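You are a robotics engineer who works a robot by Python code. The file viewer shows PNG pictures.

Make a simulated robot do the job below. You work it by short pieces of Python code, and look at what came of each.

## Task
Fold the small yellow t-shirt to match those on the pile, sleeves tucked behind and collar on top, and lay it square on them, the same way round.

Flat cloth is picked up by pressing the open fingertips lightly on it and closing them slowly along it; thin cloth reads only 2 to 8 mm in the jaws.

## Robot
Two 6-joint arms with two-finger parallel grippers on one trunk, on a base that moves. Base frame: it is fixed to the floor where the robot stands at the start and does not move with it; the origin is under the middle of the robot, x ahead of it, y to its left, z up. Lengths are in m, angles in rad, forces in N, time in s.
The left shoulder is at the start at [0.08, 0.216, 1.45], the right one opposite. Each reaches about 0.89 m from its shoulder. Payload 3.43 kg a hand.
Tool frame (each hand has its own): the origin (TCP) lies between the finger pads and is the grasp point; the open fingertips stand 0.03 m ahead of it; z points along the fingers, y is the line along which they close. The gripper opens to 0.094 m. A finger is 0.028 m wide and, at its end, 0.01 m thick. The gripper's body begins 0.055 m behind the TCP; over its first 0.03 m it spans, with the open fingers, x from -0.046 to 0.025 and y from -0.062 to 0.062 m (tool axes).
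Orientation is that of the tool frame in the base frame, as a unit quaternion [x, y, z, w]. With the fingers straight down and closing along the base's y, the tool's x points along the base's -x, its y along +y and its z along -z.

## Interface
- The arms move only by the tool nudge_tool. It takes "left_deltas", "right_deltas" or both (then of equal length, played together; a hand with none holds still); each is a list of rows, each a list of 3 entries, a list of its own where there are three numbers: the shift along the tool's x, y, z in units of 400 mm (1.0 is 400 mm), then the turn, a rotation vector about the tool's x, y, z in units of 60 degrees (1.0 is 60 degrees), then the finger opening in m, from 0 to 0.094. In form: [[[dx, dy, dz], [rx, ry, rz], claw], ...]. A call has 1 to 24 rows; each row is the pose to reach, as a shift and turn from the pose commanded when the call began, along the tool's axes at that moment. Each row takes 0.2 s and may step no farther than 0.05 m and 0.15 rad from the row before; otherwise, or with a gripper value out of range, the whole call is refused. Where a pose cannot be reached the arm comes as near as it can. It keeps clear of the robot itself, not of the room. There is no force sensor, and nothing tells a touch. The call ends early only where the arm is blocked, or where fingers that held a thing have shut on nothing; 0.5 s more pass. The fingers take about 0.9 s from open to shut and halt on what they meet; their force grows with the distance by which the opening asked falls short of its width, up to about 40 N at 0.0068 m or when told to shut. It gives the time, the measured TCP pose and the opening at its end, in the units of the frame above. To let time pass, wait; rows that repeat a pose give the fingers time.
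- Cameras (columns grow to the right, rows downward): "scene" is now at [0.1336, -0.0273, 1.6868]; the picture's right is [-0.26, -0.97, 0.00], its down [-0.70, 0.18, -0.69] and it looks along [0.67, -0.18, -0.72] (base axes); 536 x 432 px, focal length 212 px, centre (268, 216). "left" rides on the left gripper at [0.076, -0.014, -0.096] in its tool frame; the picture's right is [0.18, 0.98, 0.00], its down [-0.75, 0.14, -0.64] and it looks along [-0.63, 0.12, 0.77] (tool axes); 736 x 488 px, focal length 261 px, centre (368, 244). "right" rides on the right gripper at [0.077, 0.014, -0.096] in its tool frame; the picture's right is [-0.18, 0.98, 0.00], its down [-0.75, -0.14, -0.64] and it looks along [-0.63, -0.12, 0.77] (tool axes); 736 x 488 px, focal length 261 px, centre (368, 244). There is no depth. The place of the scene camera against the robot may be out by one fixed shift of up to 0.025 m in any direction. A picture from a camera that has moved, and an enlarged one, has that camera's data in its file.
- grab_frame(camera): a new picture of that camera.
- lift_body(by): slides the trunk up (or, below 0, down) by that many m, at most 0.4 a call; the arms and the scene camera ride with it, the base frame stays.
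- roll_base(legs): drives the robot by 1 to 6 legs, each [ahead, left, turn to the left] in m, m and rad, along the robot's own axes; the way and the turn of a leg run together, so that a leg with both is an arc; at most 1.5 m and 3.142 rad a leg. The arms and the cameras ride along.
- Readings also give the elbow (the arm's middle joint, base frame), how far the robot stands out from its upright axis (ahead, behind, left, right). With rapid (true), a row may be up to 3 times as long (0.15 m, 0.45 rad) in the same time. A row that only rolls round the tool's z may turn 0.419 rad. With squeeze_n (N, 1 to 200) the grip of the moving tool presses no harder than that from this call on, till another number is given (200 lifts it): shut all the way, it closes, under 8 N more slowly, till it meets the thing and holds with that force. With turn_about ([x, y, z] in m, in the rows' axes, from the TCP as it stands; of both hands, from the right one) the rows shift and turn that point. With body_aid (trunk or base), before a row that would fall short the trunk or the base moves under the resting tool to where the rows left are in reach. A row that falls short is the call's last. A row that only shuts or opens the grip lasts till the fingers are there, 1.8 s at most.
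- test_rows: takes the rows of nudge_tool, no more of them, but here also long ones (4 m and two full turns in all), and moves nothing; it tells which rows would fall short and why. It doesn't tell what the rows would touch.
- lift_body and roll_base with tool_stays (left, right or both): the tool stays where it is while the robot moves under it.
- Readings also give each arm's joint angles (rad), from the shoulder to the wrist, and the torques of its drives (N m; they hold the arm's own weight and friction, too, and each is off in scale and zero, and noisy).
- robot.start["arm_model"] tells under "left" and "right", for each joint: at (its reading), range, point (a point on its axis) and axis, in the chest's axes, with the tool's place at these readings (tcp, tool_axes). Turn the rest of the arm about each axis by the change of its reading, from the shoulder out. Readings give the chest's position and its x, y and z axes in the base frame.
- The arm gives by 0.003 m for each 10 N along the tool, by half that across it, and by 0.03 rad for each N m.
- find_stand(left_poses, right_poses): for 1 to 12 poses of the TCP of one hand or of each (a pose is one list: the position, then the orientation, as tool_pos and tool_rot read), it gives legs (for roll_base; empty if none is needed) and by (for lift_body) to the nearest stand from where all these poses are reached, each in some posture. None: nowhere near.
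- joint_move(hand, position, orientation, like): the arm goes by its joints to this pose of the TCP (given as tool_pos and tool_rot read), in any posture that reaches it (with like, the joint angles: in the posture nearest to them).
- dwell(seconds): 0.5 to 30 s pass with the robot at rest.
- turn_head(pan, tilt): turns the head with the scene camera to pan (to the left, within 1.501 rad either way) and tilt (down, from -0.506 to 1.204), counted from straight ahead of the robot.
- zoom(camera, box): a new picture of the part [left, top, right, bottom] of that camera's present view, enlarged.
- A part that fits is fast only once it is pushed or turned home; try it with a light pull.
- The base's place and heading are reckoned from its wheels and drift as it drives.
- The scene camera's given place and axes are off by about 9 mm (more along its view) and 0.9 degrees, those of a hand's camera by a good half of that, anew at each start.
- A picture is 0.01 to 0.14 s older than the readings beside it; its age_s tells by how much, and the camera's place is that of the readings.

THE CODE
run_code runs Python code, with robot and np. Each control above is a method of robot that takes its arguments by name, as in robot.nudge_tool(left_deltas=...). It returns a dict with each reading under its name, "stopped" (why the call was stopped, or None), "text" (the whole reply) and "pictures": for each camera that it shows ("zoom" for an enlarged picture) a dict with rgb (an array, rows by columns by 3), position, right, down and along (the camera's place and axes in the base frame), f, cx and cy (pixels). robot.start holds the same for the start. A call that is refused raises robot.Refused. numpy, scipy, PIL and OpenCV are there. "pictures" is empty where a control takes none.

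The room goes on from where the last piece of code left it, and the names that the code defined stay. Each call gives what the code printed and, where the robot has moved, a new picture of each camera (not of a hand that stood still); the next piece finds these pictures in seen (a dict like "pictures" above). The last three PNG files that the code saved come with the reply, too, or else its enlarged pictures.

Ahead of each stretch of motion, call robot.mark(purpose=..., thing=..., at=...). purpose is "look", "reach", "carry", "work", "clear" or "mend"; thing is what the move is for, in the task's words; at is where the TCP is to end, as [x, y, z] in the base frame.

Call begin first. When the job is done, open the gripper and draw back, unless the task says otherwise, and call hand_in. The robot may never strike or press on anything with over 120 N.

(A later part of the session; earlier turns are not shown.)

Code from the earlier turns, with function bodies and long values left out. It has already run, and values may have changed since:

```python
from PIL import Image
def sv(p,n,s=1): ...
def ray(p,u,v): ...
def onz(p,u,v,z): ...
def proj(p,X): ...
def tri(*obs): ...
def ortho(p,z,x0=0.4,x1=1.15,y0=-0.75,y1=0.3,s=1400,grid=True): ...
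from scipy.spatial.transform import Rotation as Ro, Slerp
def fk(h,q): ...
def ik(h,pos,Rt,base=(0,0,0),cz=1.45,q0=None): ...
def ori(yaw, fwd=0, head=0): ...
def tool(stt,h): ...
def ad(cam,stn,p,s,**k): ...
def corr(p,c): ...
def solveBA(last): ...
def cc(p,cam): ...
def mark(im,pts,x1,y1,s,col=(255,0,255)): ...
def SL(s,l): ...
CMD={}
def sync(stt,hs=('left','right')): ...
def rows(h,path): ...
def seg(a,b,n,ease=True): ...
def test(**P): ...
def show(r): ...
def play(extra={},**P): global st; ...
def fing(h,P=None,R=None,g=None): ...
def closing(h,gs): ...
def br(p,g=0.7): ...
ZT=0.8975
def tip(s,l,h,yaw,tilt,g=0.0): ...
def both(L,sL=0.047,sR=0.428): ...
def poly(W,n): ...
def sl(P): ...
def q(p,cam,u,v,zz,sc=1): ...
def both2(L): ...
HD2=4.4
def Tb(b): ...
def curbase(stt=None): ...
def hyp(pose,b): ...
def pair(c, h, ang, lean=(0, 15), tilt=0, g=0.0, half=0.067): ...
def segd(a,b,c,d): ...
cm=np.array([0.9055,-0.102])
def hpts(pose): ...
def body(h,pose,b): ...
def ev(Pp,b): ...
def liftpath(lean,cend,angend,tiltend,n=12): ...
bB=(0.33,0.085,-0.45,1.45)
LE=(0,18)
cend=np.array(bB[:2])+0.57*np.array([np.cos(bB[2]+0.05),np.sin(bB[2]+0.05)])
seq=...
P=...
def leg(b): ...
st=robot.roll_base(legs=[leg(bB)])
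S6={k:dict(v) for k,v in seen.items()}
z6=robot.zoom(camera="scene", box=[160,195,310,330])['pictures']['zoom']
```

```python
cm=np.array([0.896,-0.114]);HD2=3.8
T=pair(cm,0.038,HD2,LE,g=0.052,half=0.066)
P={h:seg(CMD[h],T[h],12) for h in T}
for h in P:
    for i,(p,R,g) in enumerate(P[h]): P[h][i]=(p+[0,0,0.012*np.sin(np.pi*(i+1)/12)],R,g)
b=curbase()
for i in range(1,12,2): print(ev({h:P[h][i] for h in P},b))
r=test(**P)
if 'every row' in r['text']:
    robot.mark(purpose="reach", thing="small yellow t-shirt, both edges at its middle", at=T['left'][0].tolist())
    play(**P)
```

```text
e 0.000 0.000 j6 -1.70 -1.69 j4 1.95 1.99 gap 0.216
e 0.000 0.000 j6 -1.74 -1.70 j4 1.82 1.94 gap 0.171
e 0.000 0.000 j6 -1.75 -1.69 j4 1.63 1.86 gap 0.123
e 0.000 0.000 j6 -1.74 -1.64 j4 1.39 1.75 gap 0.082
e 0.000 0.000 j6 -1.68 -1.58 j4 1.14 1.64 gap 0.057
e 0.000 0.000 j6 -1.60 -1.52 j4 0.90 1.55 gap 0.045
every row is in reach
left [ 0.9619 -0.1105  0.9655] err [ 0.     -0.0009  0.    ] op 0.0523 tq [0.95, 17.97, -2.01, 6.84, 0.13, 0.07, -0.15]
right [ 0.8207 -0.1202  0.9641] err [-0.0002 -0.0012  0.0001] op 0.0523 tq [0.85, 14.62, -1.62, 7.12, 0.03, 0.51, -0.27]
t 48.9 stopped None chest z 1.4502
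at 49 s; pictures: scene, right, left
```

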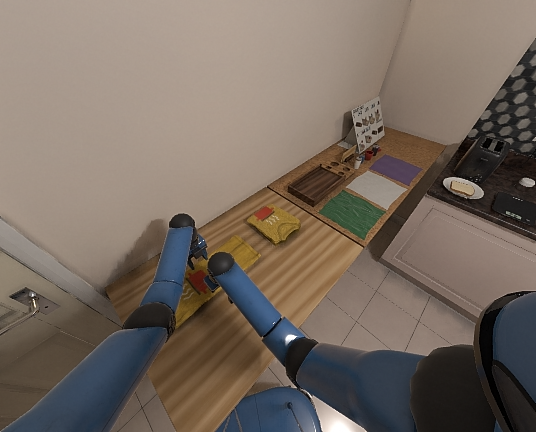

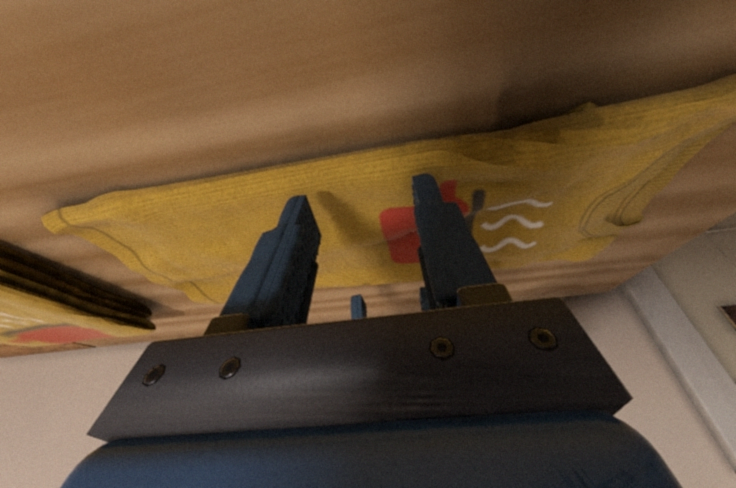

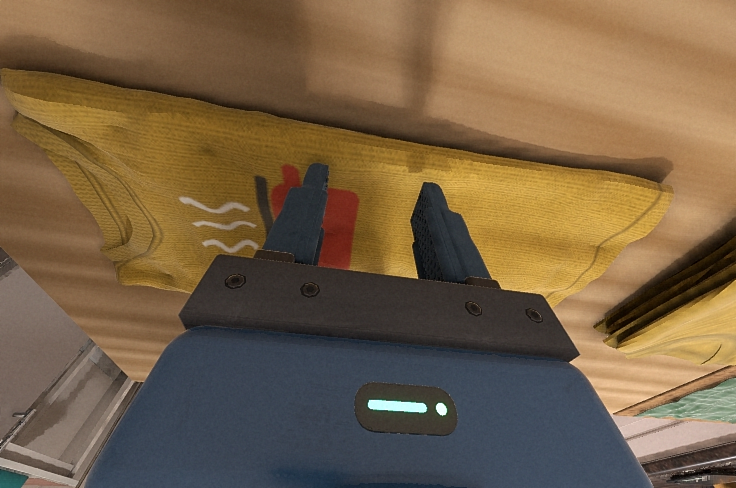

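```python
S7={k:dict(v) for k,v in seen.items()}
kw=dict(x0=0.76,x1=1.04,y0=-0.37,y1=0.16,s=2200)
F=fing('left')+fing('right')
a=mark(ortho(cc(S7['left'],'left'),0.904,**kw),F,1.04,0.16,2200)
b=mark(ortho(cc(S7['right'],'right'),0.904,**kw),F,1.04,0.16,2200)
Image.fromarray(np.vstack([a,b])).save('a.png')
L_,R_=cc(S7['left'],'left'),cc(S7['right'],'right')
print('hem far',tri((L_,672,192),(R_,205,303)),'collar far tip',tri((L_,12,124),(R_,612,236)))
print('hem near',tri((R_,42,219),(cc(z6,'scene'),878/2.5,487/2.5)))
```

```text
hem far (array([ 0.996 , -0.3224,  0.9067]), [0.005063085130580912, 0.005063085130580979]) collar far tip (array([0.9416, 0.0932, 0.9103]), [0.004990797756811874, 0.0049907977568117495])
hem near (array([ 0.8317, -0.3303,  0.9071]), [0.004453693177431614, 0.004453693177431355])
at 49 s; pictures: a.png
```

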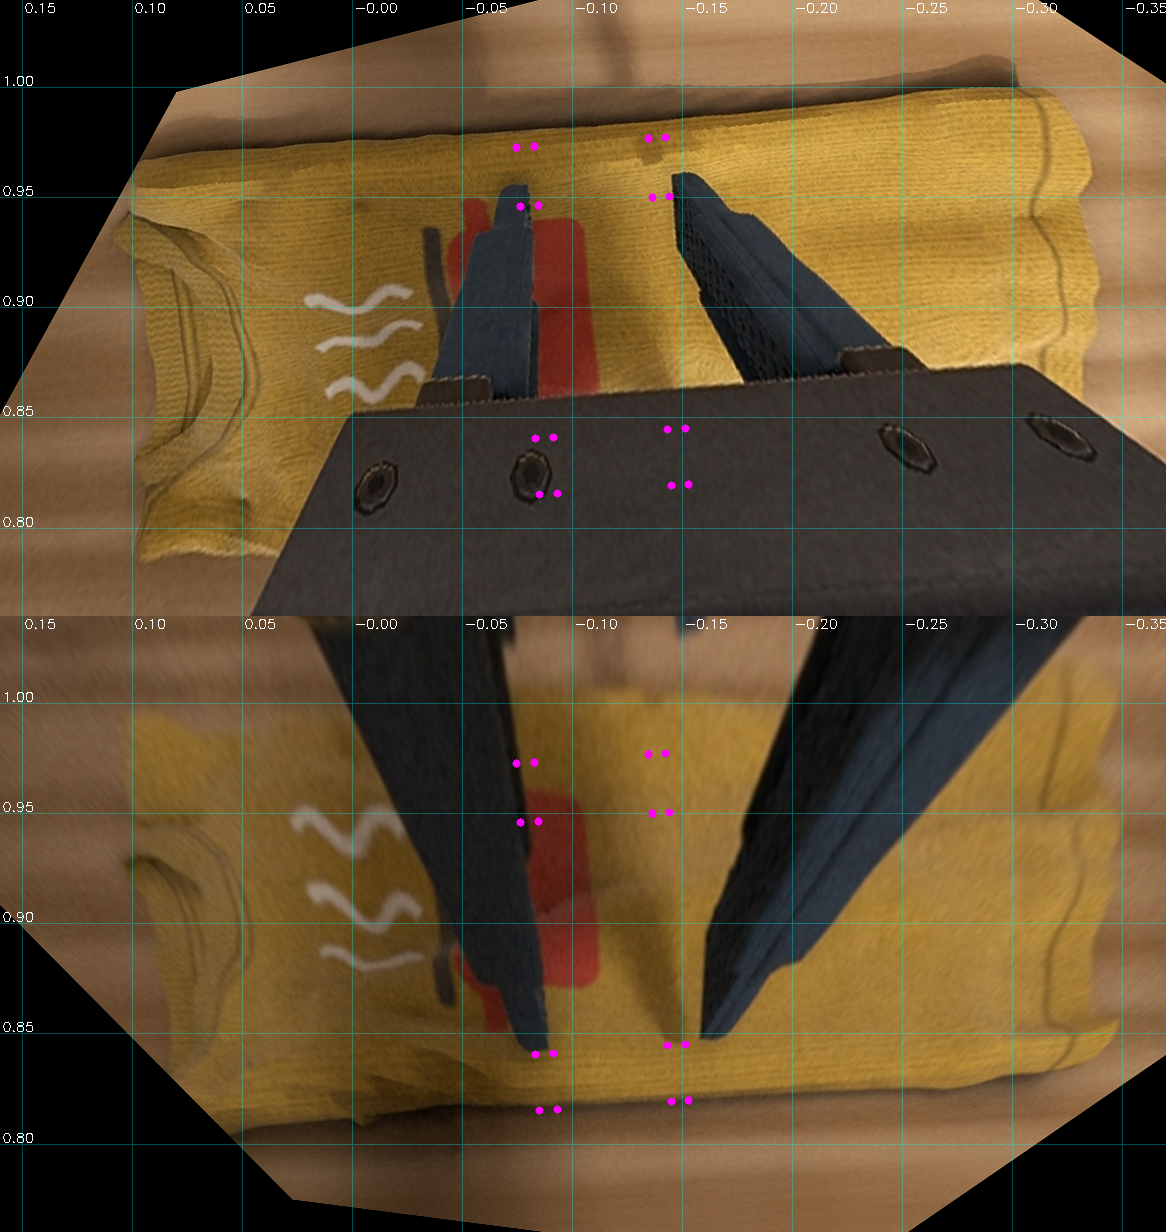

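```python
cm=np.array([0.901,-0.1165]);HALF=0.0615
def pr2(c,hl,hr,g): return dict(left=pair(c,hl,HD2,LE,g=g,half=HALF)['left'],right=pair(c,hr,HD2,LE,g=g,half=HALF)['right'])
seq=[pr2(cm+[-0.001,0.0005],0.026,0.028,0.052),pr2(cm,0.014,0.018,0.052),pr2(cm,0.006,0.010,0.052),pr2(cm,0.002,0.006,0.052),pr2(cm,-0.0005,0.0035,0.052)]
b=curbase()
cend=np.array(b[:2])+0.57*np.array([np.cos(b[2]+0.05),np.sin(b[2]+0.05)])
LP=[pair(*a,half=HALF) for a in liftpath(LE,cend,90+np.degrees(b[2]),32)]
for s_ in LP[::2]: print(ev(s_,b))
r=test(**{h:[s_[h] for s_ in seq+LP] for h in('left','right')})
if 'every row' in r['text']:
    robot.mark(purpose="reach", thing="small yellow t-shirt, both edges at its middle", at=seq[-1]['left'][0].tolist())
    play(**{h:[s_[h] for s_ in seq] for h in('left','right')})
```

```text
e 0.000 0.000 j6 -1.55 -1.46 j4 0.84 1.47 gap 0.040
e 0.000 0.000 j6 -1.72 -1.61 j4 1.02 1.60 gap 0.032
e 0.000 0.000 j6 -1.87 -1.77 j4 1.21 1.72 gap 0.016
e 0.000 0.000 j6 -1.99 -1.92 j4 1.45 1.84 gap 0.020
e 0.000 0.000 j6 -1.99 -1.94 j4 1.79 1.99 gap 0.041
e 0.000 0.000 j6 -1.93 -1.84 j4 2.06 2.10 gap 0.041
every row is in reach
left [ 0.9619 -0.1138  0.9298] err [-0.0005 -0.0014  0.0028] op 0.0521 tq [0.59, 16.42, -2.01, 4.76, 0.12, 0.43, -0.22]
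right [ 0.8297 -0.1218  0.9309] err [-0.0007 -0.0006  0.0014] op 0.0523 tq [0.42, 13.39, -1.66, 5.81, 0.0, 0.23, -0.19]
t 50.2 stopped None chest z 1.4504
at 50 s; pictures: scene, right, left
```

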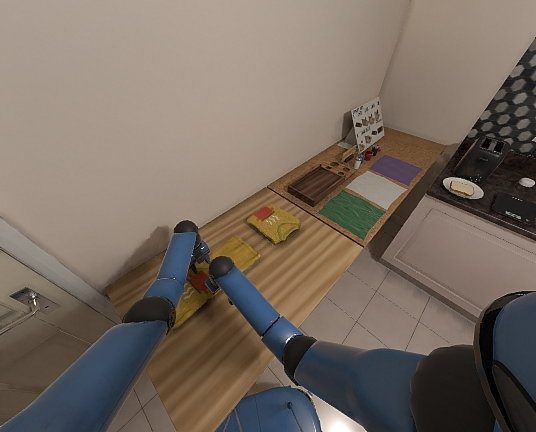

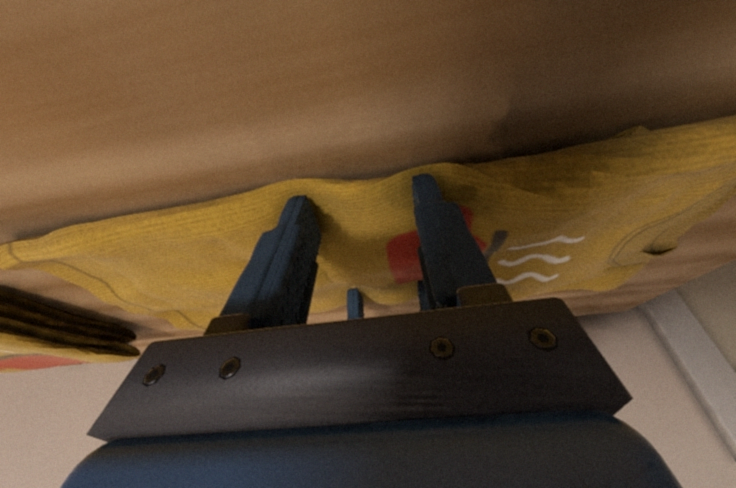

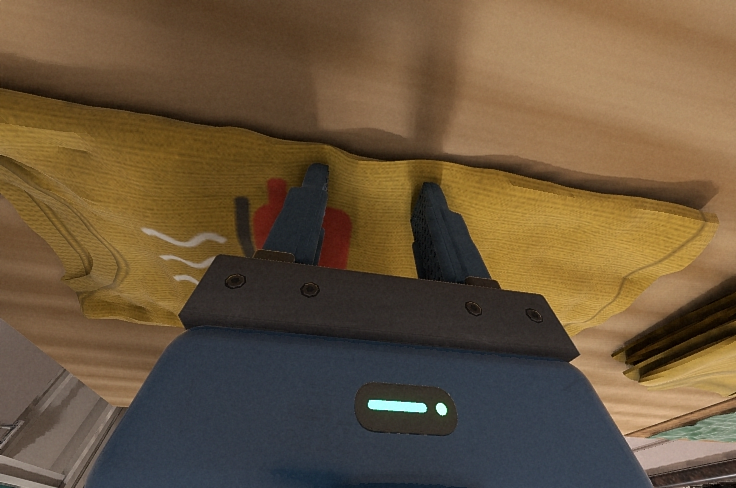

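```python
gs=[0.047,0.042,0.037,0.032,0.027,0.022,0.017,0.0]
seq=[pr2(cm,-0.0005+0.0008*(i+1)/8,0.0035,g) for i,g in enumerate(gs)]
robot.mark(purpose="work", thing="small yellow t-shirt: pinch the cross fold", at=seq[-1]['left'][0].tolist())
play(**{h:[s_[h] for s_ in seq] for h in('left','right')})
a=robot.zoom(camera="right", box=[250,110,480,263])['pictures']['zoom']
b=robot.zoom(camera="left", box=[250,90,480,243])['pictures']['zoom']
Image.fromarray(np.hstack([br(a),br(b)])).save('a.png')
```

```text
left [ 0.962  -0.1146  0.9305] err [-0.0004 -0.0022  0.0027] op 0.0067 tq [0.76, 16.68, -2.1, 5.26, 0.17, 0.38, -0.2]
right [ 0.8298 -0.1218  0.9312] err [-0.0006 -0.0006  0.0017] op 0.0067 tq [0.76, 13.23, -1.63, 5.62, -0.04, 0.14, -0.17]
t 58.3 stopped None chest z 1.4503
at 58 s; pictures: scene, right, left, a.png
```

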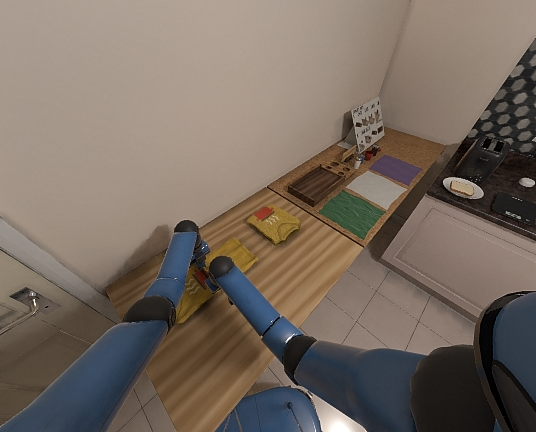

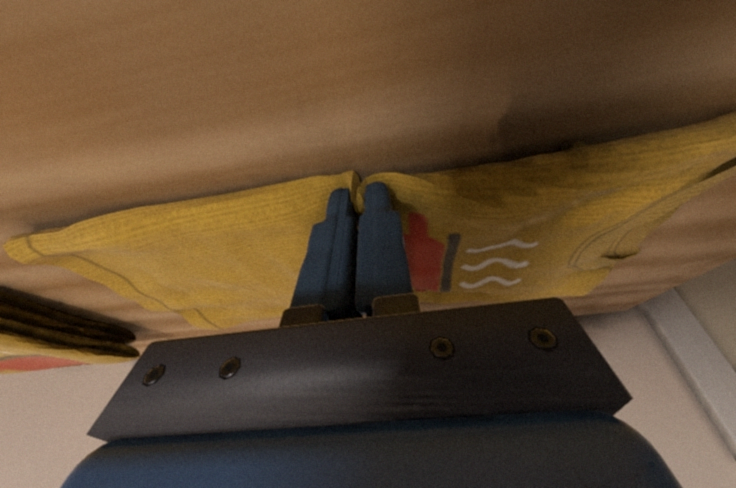

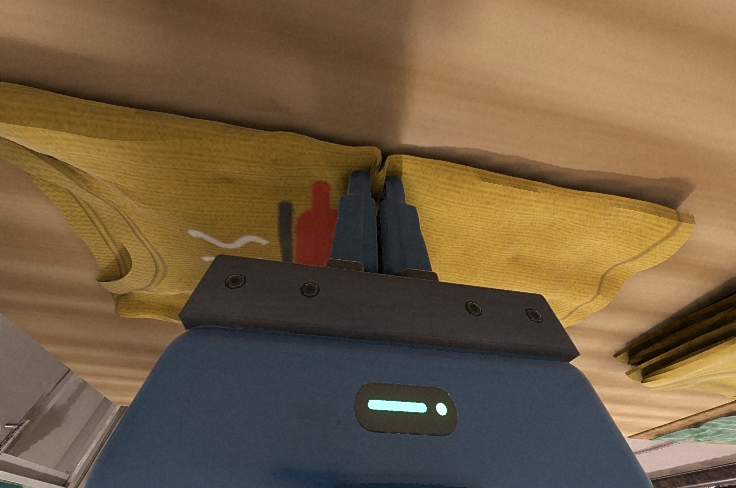

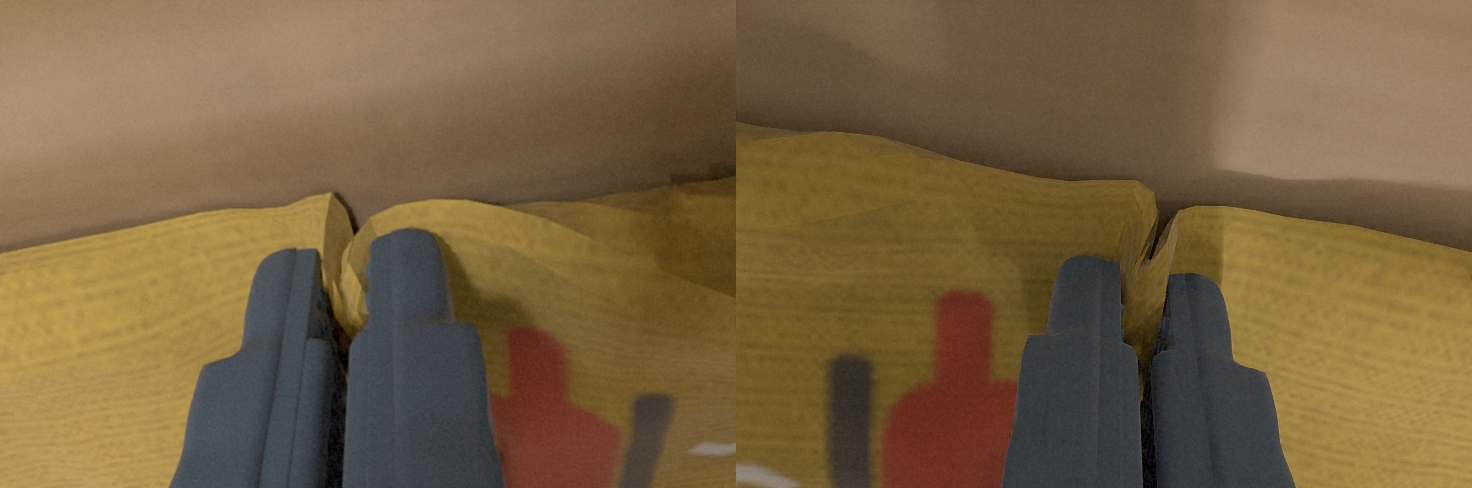

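```python
bb=(0,0,0,1.45)
for D_ in(0.66,0.68):
  print('fold edge at',D_)
  for x,h,t in[(-0.24,0.25,38),(-0.235,0.22,35),(-0.18,0.18,24),(-0.13,0.14,14),(-0.08,0.10,4),(-0.045,0.07,-2),(-0.022,0.047,-8),(-0.005,0.06,-5)]:
    print(x,h,t,ev(pair([D_+x,0],h,90,LE,t,half=HALF),bb))
```

```text
fold edge at 0.66
-0.24 0.25 38 e 0.000 0.014 j6 -1.97 -1.81 j4 2.54 2.57 gap 0.041
-0.235 0.22 35 e 0.000 0.000 j6 -1.92 -1.75 j4 2.47 2.54 gap 0.041
-0.18 0.18 24 e 0.000 0.000 j6 -1.96 -1.84 j4 2.20 2.25 gap 0.041
-0.13 0.14 14 e 0.000 0.000 j6 -1.95 -1.86 j4 1.88 1.93 gap 0.041
-0.08 0.1 4 e 0.000 0.000 j6 -1.89 -1.82 j4 1.48 1.53 gap 0.041
-0.045 0.07 -2 e 0.000 0.000 j6 -1.79 -1.74 j4 1.11 1.18 gap 0.041
-0.022 0.047 -8 e 0.000 0.000 j6 -1.63 -1.62 j4 0.64 0.76 gap 0.041
-0.005 0.06 -5 e 0.000 0.000 j6 -1.61 -1.60 j4 0.66 0.77 gap 0.041
fold edge at 0.68
-0.24 0.25 38 e 0.000 0.000 j6 -1.95 -1.80 j4 2.49 2.56 gap 0.041
-0.235 0.22 35 e 0.000 0.000 j6 -1.90 -1.75 j4 2.42 2.49 gap 0.041
-0.18 0.18 24 e 0.000 0.000 j6 -1.94 -1.83 j4 2.14 2.19 gap 0.041
-0.13 0.14 14 e 0.000 0.000 j6 -1.92 -1.84 j4 1.81 1.86 gap 0.041
-0.08 0.1 4 e 0.000 0.000 j6 -1.86 -1.79 j4 1.39 1.44 gap 0.041
-0.045 0.07 -2 e 0.000 0.000 j6 -1.73 -1.69 j4 0.98 1.05 gap 0.041
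-0.022 0.047 -8 e 0.002 0.000 j6 -1.41 -1.50 j4 0.22 0.50 gap 0.041
-0.005 0.06 -5 e 0.001 0.000 j6 -1.38 -1.48 j4 0.22 0.52 gap 0.041
at 58 s; pictures: none, as the robot has not moved
```

```python
from scipy.interpolate import PchipInterpolator
b=curbase()
cend=np.array(b[:2])+0.447*np.array([np.cos(b[2]),np.sin(b[2])]);angend=90+np.degrees(b[2])
K=np.array([[0,0.002,0,0,0],[0.08,0.02,0,0,0],[0.25,0.085,0,0,0],[0.45,0.165,0.08,0.04,0.14],[0.62,0.222,0.30,0.17,0.50],[0.8,0.242,0.68,0.52,0.80],[0.93,0.245,0.94,0.89,0.95],[1,0.245,1,1,1]])
f=PchipInterpolator(K[:,0],K[:,1:]);LP=[]
for t in np.arange(1,25)/24:
    h,a,c,ti=f(t);LP.append(pair(cm+(cend-cm)*c,h,HD2+(angend-HD2)*a,LE,37*ti,half=HALF))
for s_ in LP[1::2]: print(ev(s_,b))
P={h:[s_[h] for s_ in LP] for h in('left','right')}
print(max(np.linalg.norm(Ro.from_matrix(P[h][i][1].T@P[h][i+1][1]).as_rotvec()) for h in P for i in range(23)),max(np.linalg.norm(P[h][i][0]-P[h][i+1][0]) for h in P for i in range(23)))
r=test(**P)
if 'every row' in r['text']:
    robot.mark(purpose="work", thing="small yellow t-shirt: fold it in half and turn it like the pile", at=P['left'][-1][0].tolist())
    play(**P)
    a=robot.zoom(camera="right", box=[220,30,520,230])['pictures']['zoom']
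    b_=robot.zoom(camera="left", box=[200,10,500,210])['pictures']['zoom']
    Image.fromarray(np.hstack([br(a),br(b_)])).save('a.png')
    z=robot.zoom(camera="scene", box=[170,220,320,340])['pictures']['zoom'];Image.fromarray(br(z)).resize((1072,864),Image.LANCZOS).save('b.png')
```

```text
e 0.000 0.000 j6 -1.53 -1.45 j4 0.81 1.46 gap 0.040
e 0.000 0.000 j6 -1.64 -1.54 j4 0.93 1.53 gap 0.038
e 0.000 0.000 j6 -1.74 -1.64 j4 1.04 1.61 gap 0.029
e 0.000 0.000 j6 -1.84 -1.74 j4 1.15 1.69 gap 0.018
e 0.000 0.000 j6 -1.93 -1.83 j4 1.29 1.76 gap 0.013
e 0.000 0.000 j6 -1.99 -1.91 j4 1.44 1.83 gap 0.016
e 0.003 0.000 j6 -2.01 -1.96 j4 1.66 1.93 gap 0.032
e 0.001 0.000 j6 -2.01 -1.96 j4 1.86 2.05 gap 0.041
e 0.000 0.000 j6 -1.99 -1.93 j4 2.09 2.19 gap 0.041
e 0.000 0.000 j6 -1.97 -1.89 j4 2.27 2.33 gap 0.041
e 0.000 0.000 j6 -1.96 -1.84 j4 2.41 2.46 gap 0.041
e 0.000 0.000 j6 -1.95 -1.80 j4 2.46 2.53 gap 0.041
0.10737039989282009 0.02913095223006371
left hand would fall short: row 14 (row 14: joint 5 at its end (1 is at the shoulder); short by 0.01 m and 0.035 rad; another posture of the arm reaches the last pose; with body_aid the robot looks for a place from which the rows are in reach)
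at 58 s; pictures: scene
```

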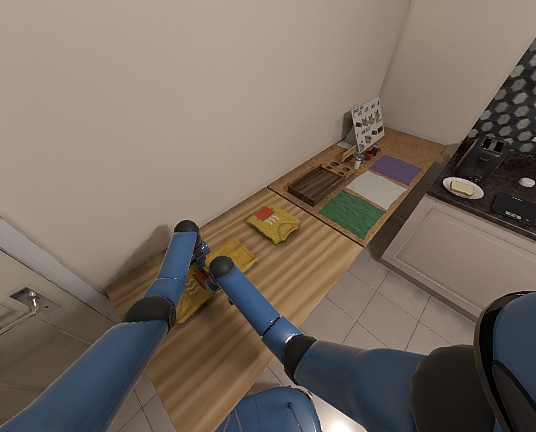

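```python
K=np.array([[0,0.002,0,0,0],[0.08,0.02,0,0,0],[0.25,0.085,0,0,0.02],[0.45,0.165,0.085,0.03,0.25],[0.62,0.220,0.31,0.14,0.64],[0.8,0.242,0.69,0.50,0.87],[0.93,0.245,0.94,0.89,0.97],[1,0.245,1,1,1]])
f=PchipInterpolator(K[:,0],K[:,1:]);LP=[]
for t in np.arange(1,25)/24:
    h,a,c,ti=f(t);LP.append(pair(cm+(cend-cm)*c,h,HD2+(angend-HD2)*a,LE,37*ti,half=HALF))
for s_ in LP[7:19:2]: print(ev(s_,b))
P={h:[s_[h] for s_ in LP] for h in('left','right')}
print(max(np.linalg.norm(Ro.from_matrix(P[h][i][1].T@P[h][i+1][1]).as_rotvec()) for h in P for i in range(23)))
r=test(**P)
if 'every row' in r['text']:
    robot.mark(purpose="work", thing="small yellow t-shirt: fold it in half and turn it like the pile", at=P['left'][-1][0].tolist())
    play(**P)
    a=robot.zoom(camera="right", box=[220,30,520,230])['pictures']['zoom']
    b_=robot.zoom(camera="left", box=[200,10,500,210])['pictures']['zoom']
    Image.fromarray(np.hstack([br(a),br(b_)])).save('a.png')
    z=robot.zoom(camera="scene", box=[170,220,320,340])['pictures']['zoom'];Image.fromarray(br(z)).resize((1072,864),Image.LANCZOS).save('b.png')
```

```text
e 0.000 0.000 j6 -1.83 -1.74 j4 1.18 1.69 gap 0.019
e 0.000 0.000 j6 -1.90 -1.82 j4 1.33 1.76 gap 0.015
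e 0.000 0.000 j6 -1.95 -1.89 j4 1.50 1.83 gap 0.019
e 0.000 0.000 j6 -1.95 -1.91 j4 1.71 1.92 gap 0.036
e 0.000 0.000 j6 -1.93 -1.89 j4 1.90 2.04 gap 0.041
e 0.000 0.000 j6 -1.93 -1.87 j4 2.11 2.19 gap 0.041
0.10298217380687152
every row is in reach
left [ 0.7386 -0.0567  1.1667] err [-0.0013 -0.0013  0.0002] op 0.0062 tq [0.56, 8.52, -2.06, 5.31, -0.22, 0.88, -0.09]
right [ 0.6801 -0.1749  1.1653] err [-0.0005 -0.0012  0.    ] op 0.0062 tq [0.61, 7.56, -1.33, 5.57, -0.09, 0.99, -0.22]
t 63.6 stopped None chest z 1.4503
at 65 s; pictures: scene, right, left, a.png, b.png
```

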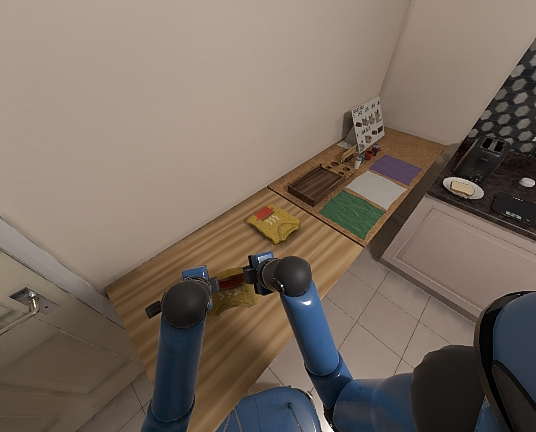

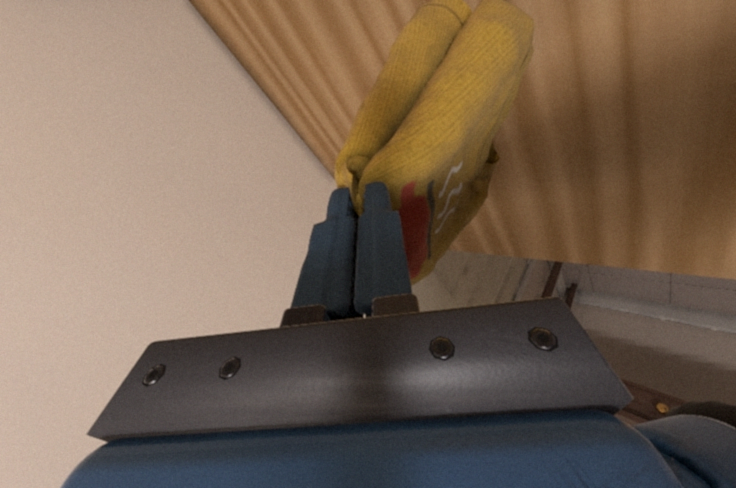

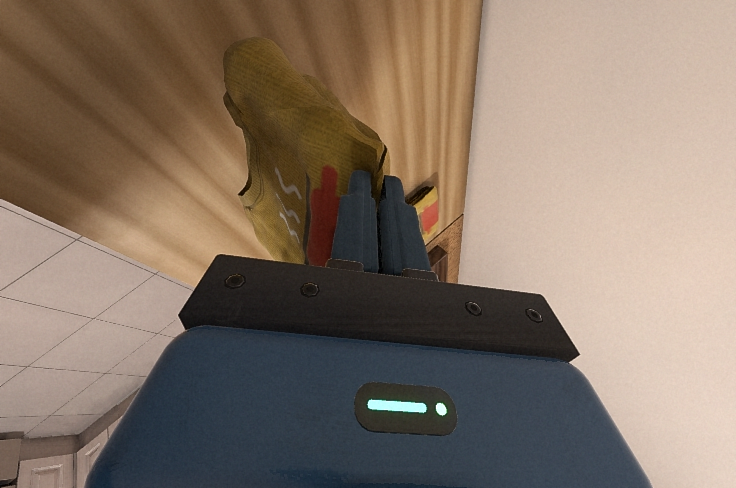

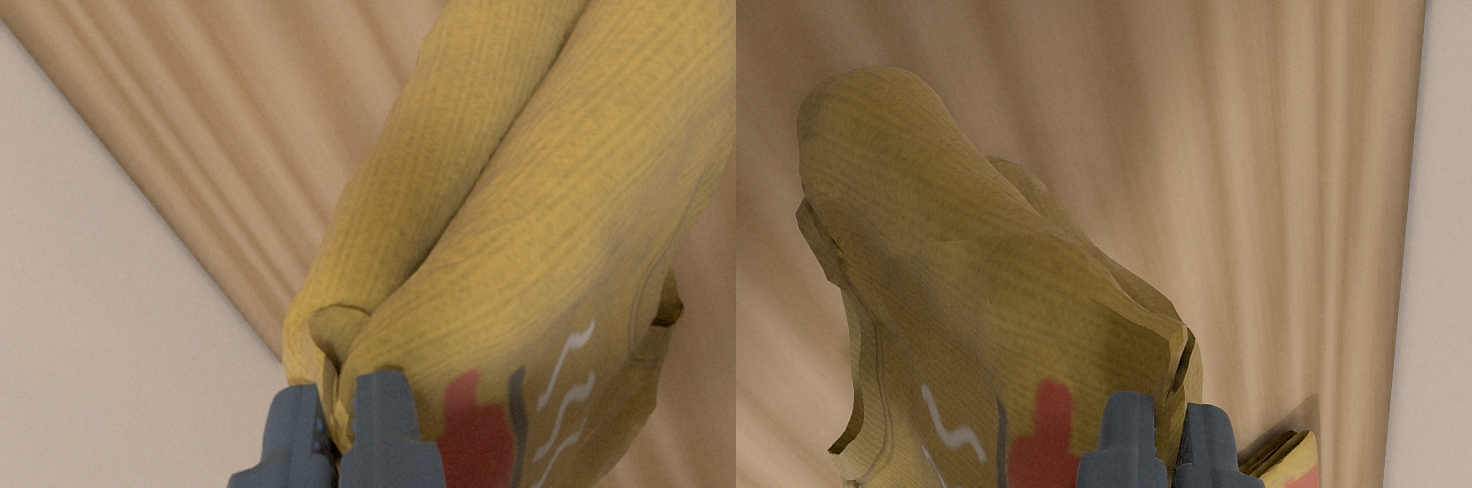

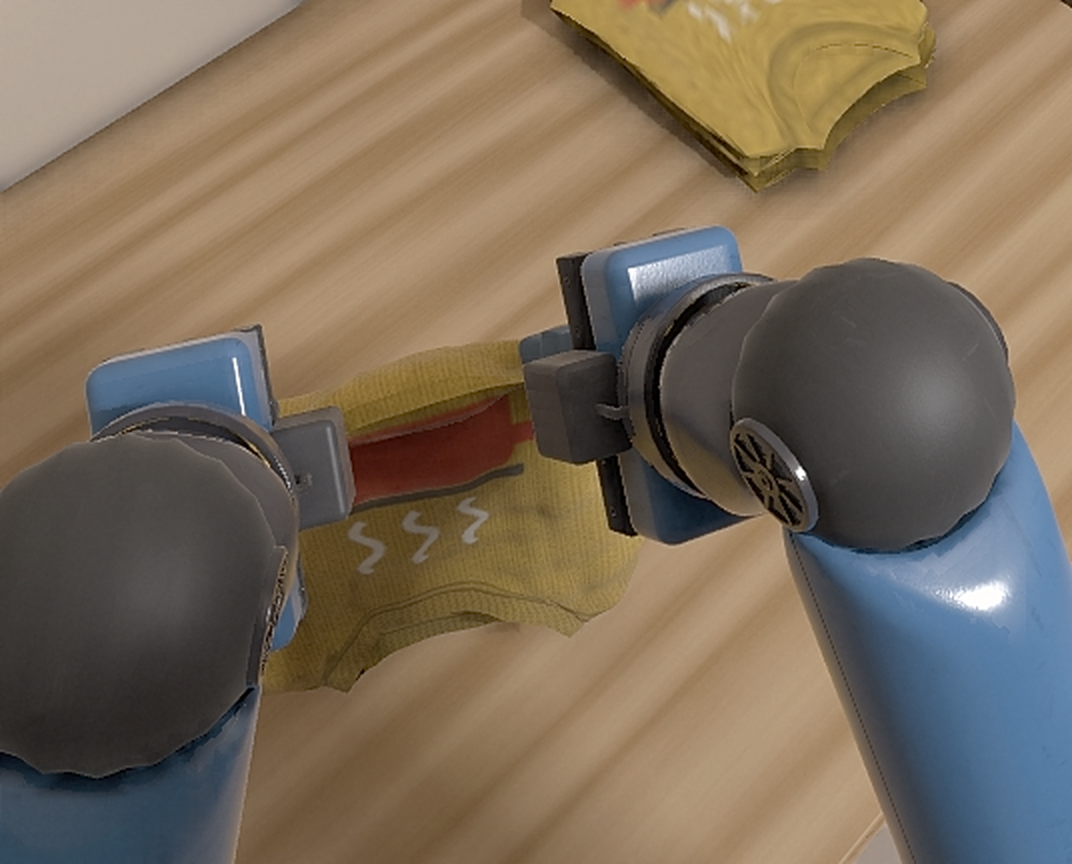

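```python
Z6=cc(z6,'scene')
pp={n:onz(Z6,u/2.5,v/2.5,zz) for n,(u,v,zz) in dict(FL=(769,203,0.922),FR=(965,69,0.923),NL=(992,371,0.926),NR=(1191,208,0.926),cL=(1075,363,0.921),cR=(1184,265,0.921),FM=(865,127,0.924),bL=(998,411,0.897)).items()}
for n in pp: print(n,pp[n])
fm=(pp['FL']+pp['FR'])/2;nm=(pp['NL']+pp['NR'])/2;print(fm,nm,np.degrees(np.arctan2(*(fm-nm)[1::-1])),np.linalg.norm(pp['FL']-pp['FR']),np.linalg.norm(pp['NL']-pp['NR']))
hd=np.radians(4.2);ax=np.array([np.cos(hd),np.sin(hd)])
bC=(*(np.array([1.033,fm[1]])-0.675*ax),hd,1.45);print(bC,leg(bC))
print('table edge',onz(Z6,1178/2.5,1070/2.5,0.897),onz(cc(S6['scene'],'scene'),363,246,0.897),onz(cc(S6['scene'],'scene'),240,396,0.897))
c=curbase();lg=leg(bC)
for t in np.linspace(0,1,6):
    d=lg[2]*t;v=Ro.from_euler('z',c[2]+d/2).apply([lg[0]*t,lg[1]*t,0])[:2]*np.sinc(d/2/np.pi);p=np.array(c[:2])+v
    print(p,round(c[2]+d,2),'shirt',p+0.447*np.array([np.cos(c[2]+d),np.sin(c[2]+d)]))
```

```text
FL [ 1.0215 -0.4084  0.922 ]
FR [ 1.0301 -0.5805  0.923 ]
NL [ 0.8329 -0.4207  0.926 ]
NR [ 0.8427 -0.597   0.926 ]
cL [ 0.8083 -0.4625  0.921 ]
cR [ 0.8168 -0.5632  0.921 ]
FM [ 1.0315 -0.4945  0.924 ]
bL [ 0.8254 -0.4194  0.897 ]
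[ 1.0258 -0.4944  0.9225] [ 0.8378 -0.5089  0.926 ] 4.3905881095807775 0.1723498790610982 0.17652638775229096
(np.float64(0.3598127278734906), np.float64(-0.5438585505785771), np.float64(0.07330382858376185), 1.45) [0.15490837580273303, -0.6171339871274784, 0.5441960673336146]
table edge [ 0.5213 -0.24    0.897 ] [ 0.5616 -0.7184  0.897 ] [0.5126 0.0158 0.897 ]
[0.3302 0.0839] -0.47 shirt [ 0.7286 -0.1189]
[ 0.3086 -0.0414] -0.36 shirt [ 0.7266 -0.1998]
[ 0.3008 -0.1684] -0.25 shirt [ 0.7335 -0.2804]
[ 0.3068 -0.2955] -0.14 shirt [ 0.7491 -0.3598]
[ 0.3265 -0.4211] -0.04 shirt [ 0.7732 -0.437 ]
[ 0.3598 -0.5439] 0.07 shirt [ 0.8056 -0.5111]
at 65 s; pictures: none, as the robot has not moved
```

```python
robot.mark(purpose="carry", thing="small yellow t-shirt to the pile", at=[0.78,-0.45,1.167])
st=robot.roll_base(legs=[leg(bC)]);print(st['text']);sync(st)
z7=robot.zoom(camera="scene", box=[160,205,320,335])['pictures']['zoom'];Image.fromarray(br(z7)).resize((1340,1080),Image.LANCZOS).save('a.png')
```

```text
clock: 68.6
left_tool_pos: [0.7851, -0.4341, 1.1665]
left_tool_rot: [0.636, 0.703, 0.237, 0.213]
left_opening: 0.006
left_joint angles: [-0.607, 0.068, 0.0, 2.464, -0.382, -1.951, -1.215]
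left_joint torques: [1.39, 7.95, -2.17, 5.34, -0.07, 1.01, -0.14]
left_elbow: [0.477, -0.346, 1.091]
right_tool_pos: [0.7993, -0.5651, 1.1656]
right_tool_rot: [0.727, -0.593, 0.099, -0.333]
right_opening: 0.0043
right_joint angles: [-0.333, -0.026, 0.0, 2.534, 0.11, -1.803, -1.276]
right_joint torques: [0.13, 7.87, -0.88, 5.61, -0.1, 0.87, -0.27]
right_elbow: [0.492, -0.734, 1.087]
trunk travel left (down, up): [-0.782, 0.058]
robot x, y, heading: [0.3658, -0.5376, 0.098]
stands out: [0.46, 0.4, 0.36, 0.36]
chest position: [0.3651, -0.5363, 1.4503]
chest axes: [[0.995, 0.1002, 0.0001], [-0.1002, 0.995, -0.0018], [-0.0003, 0.0018, 1.0]]
head pan, tilt: [-0.258, 0.803]
at 69 s; pictures: scene, right, left, a.png
```

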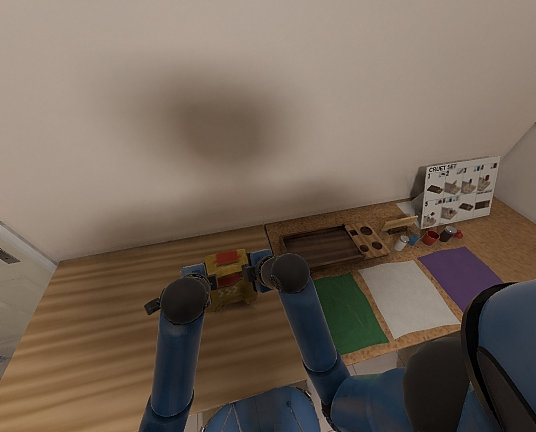

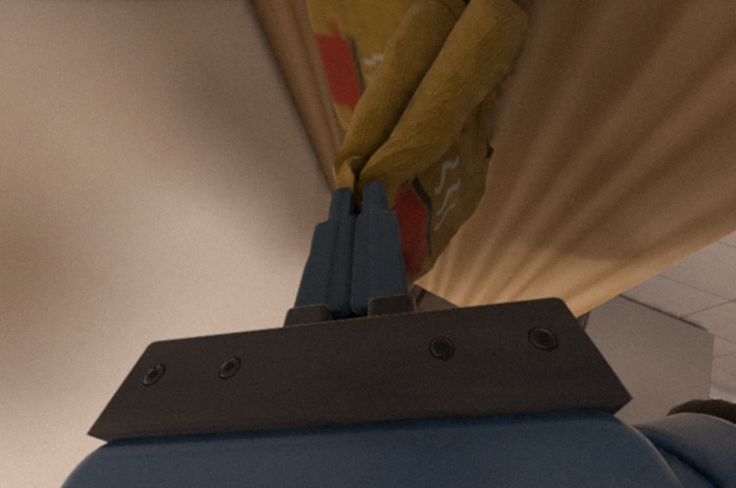

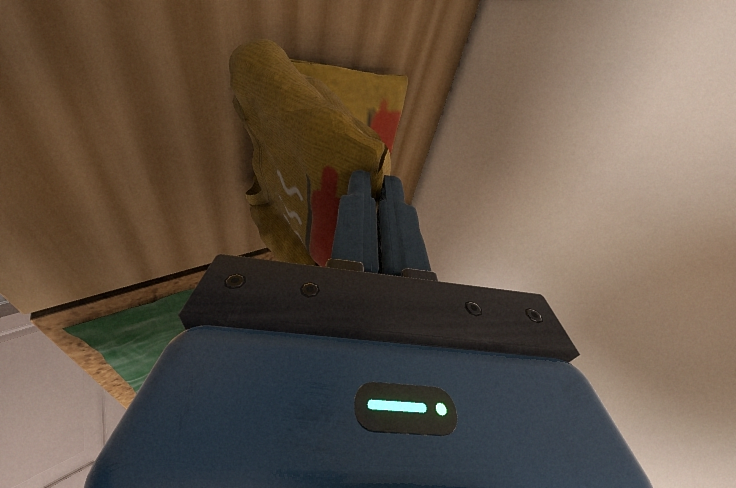

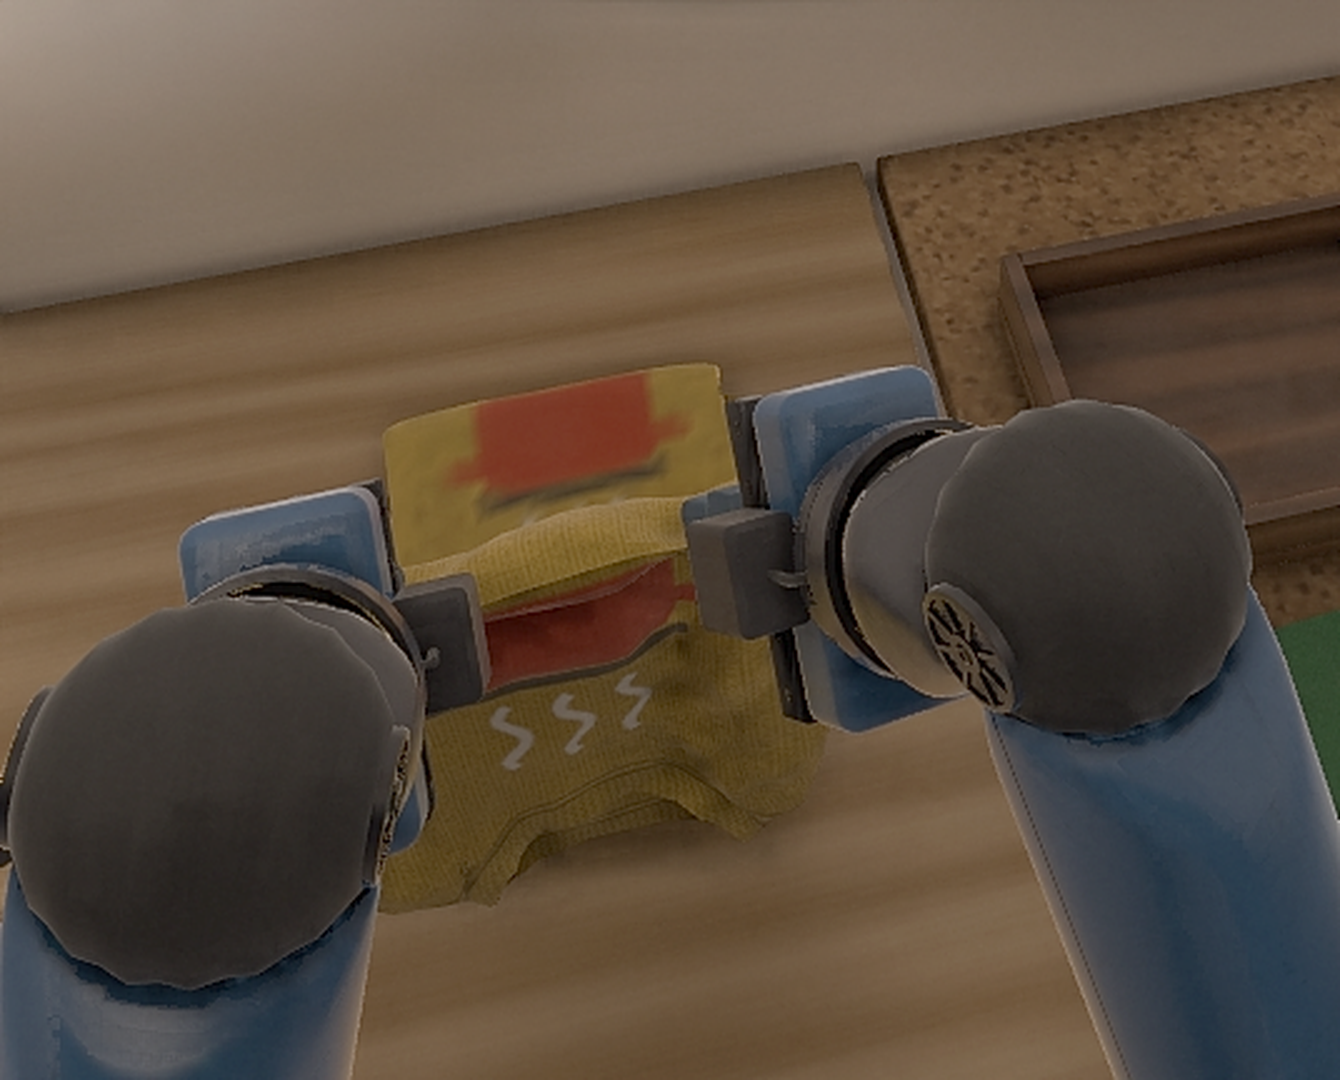

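```python
S8={k:dict(v) for k,v in seen.items()}
a=robot.zoom(camera="right", box=[290,90,470,230])['pictures']['zoom']
a2=robot.zoom(camera="right", box=[260,0,560,220])['pictures']['zoom']
l8=robot.zoom(camera="left", box=[200,20,500,220])['pictures']['zoom']
Image.fromarray(np.hstack([br(a,.6),br(a2,.6)])).save('a.png')
Image.fromarray(br(l8,.6)).resize((1104,732),Image.LANCZOS).save('b.png')
Z7=cc(z7,'scene')
pq={n:onz(Z7,u/2.5,v/2.5,zz) for n,(u,v,zz) in dict(FL=(384,430,0.922),FR=(718,364,0.923),FM=(560,384,0.924),hL=(452,474,.926),hR=(690,428,.926)).items()}
print(pq,'left cam FL',onz(cc(S8['left'],'left'),409,76,0.922),onz(cc(S8['left'],'left'),292,60,0.924))
print('wall edge',onz(Z7,0,313/2.5,0.897),onz(Z7,858/2.5,162/2.5,0.897))
print('old wall edge',onz(Z6,5/2.5,502/2.5,0.897),onz(Z6,812/2.5,0,0.897))
Image.fromarray(ortho(Z7,0.924,x0=0.75,x1=1.2,y0=-0.72,y1=-0.28,s=2000)).save('c.png')
```

```text
{'FL': array([ 1.0304, -0.3855,  0.922 ]), 'FR': array([ 1.0437, -0.558 ,  0.923 ]), 'FM': array([ 1.0433, -0.4755,  0.924 ]), 'hL': array([ 0.9961, -0.4212,  0.926 ]), 'hR': array([ 1.0044, -0.5406,  0.926 ])} left cam FL [ 1.0302 -0.3886  0.922 ] [ 0.85   -0.4023  0.924 ]
wall edge [ 1.1598 -0.1638  0.897 ] [ 1.1963 -0.6535  0.897 ]
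old wall edge [1.1428 0.028  0.897 ] [ 1.178  -0.5669  0.897 ]
at 71 s; pictures: a.png, b.png, c.png
```

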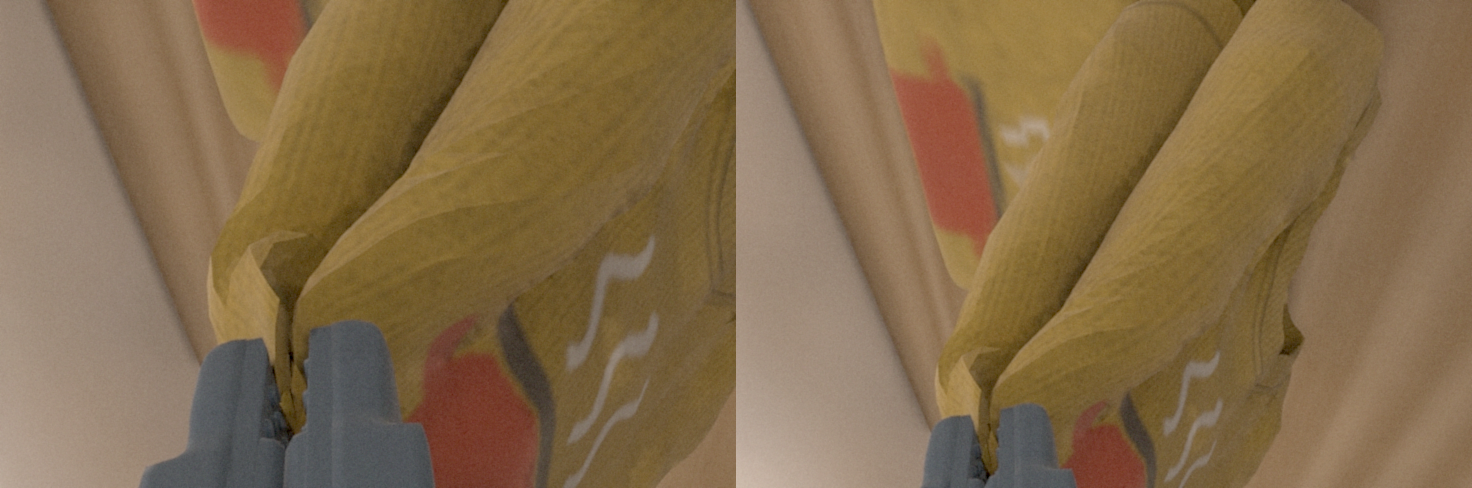

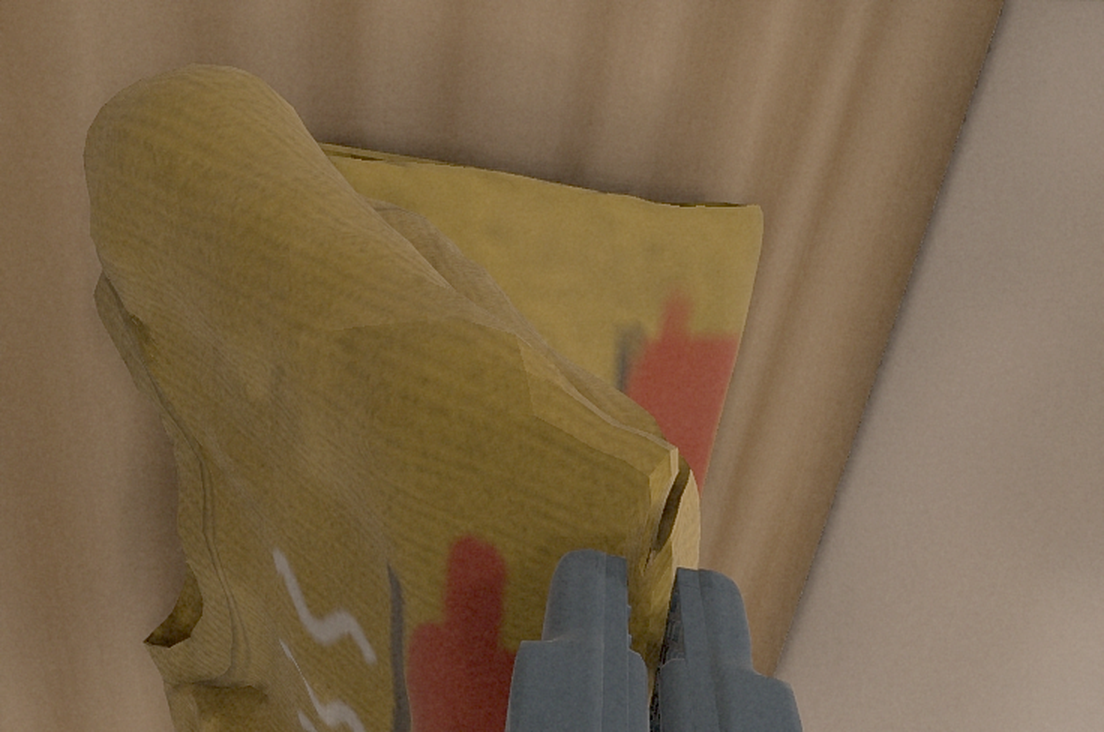

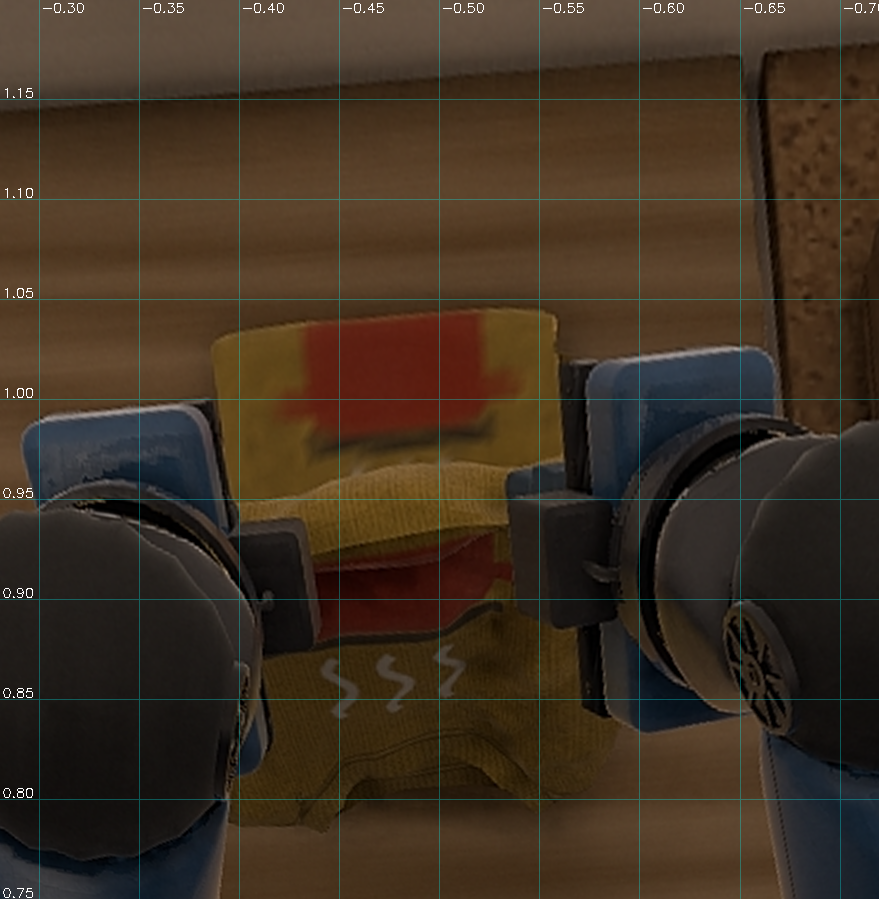

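```python
PF=np.array([1.042,-0.473]);PA=5.0;ax=np.array([np.cos(np.radians(PA)),np.sin(np.radians(PA))]);lat=np.array([-ax[1],ax[0]])
tipc=np.mean([CMD[h][0]+0.03*CMD[h][1][:,2] for h in CMD],0);x0_=(tipc[:2]-PF)@ax;y0_=(tipc[:2]-PF)@lat;print(x0_,y0_,tipc[2]-ZT)
W=poly([(x0_,0.245,37,y0_),(-0.222,0.222,34,y0_/2),(-0.17,0.178,23.5,0),(-0.125,0.140,14,0),(-0.08,0.100,5,0),(-0.05,0.072,0,0),(-0.03,0.055,-3,0)],20)
LP=[pair(PF+ax*x+lat*y,h,90+PA,LE,t,half=HALF) for x,h,t,y in W]
P={h:[s_[h] for s_ in LP] for h in('left','right')}
r=test(**P)
if 'every row' in r['text']:
    robot.mark(purpose="carry", thing="small yellow t-shirt onto the pile", at=P['left'][-1][0].tolist())
    play(**P)
    z8=robot.zoom(camera="scene", box=[180,225,290,315])['pictures']['zoom'];Image.fromarray(br(z8)).resize((1072,864),Image.LANCZOS).save('a.png')
```

```text
-0.23358413196558056 0.00018973234910522305 0.24521295992576442
every row is in reach
left [ 1.0083 -0.4166  0.9825] err [-0.     -0.0024  0.    ] op 0.0058 tq [1.22, 18.8, -2.02, 6.7, 0.02, -0.12, -0.18]
right [ 1.0205 -0.5487  0.9808] err [ 0.0007 -0.0027 -0.0002] op 0.0041 tq [1.14, 20.58, -1.71, 6.73, 0.09, 0.17, -0.13]
t 75.2 stopped None chest z 1.4503
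at 75 s; pictures: scene, right, left, a.png
```

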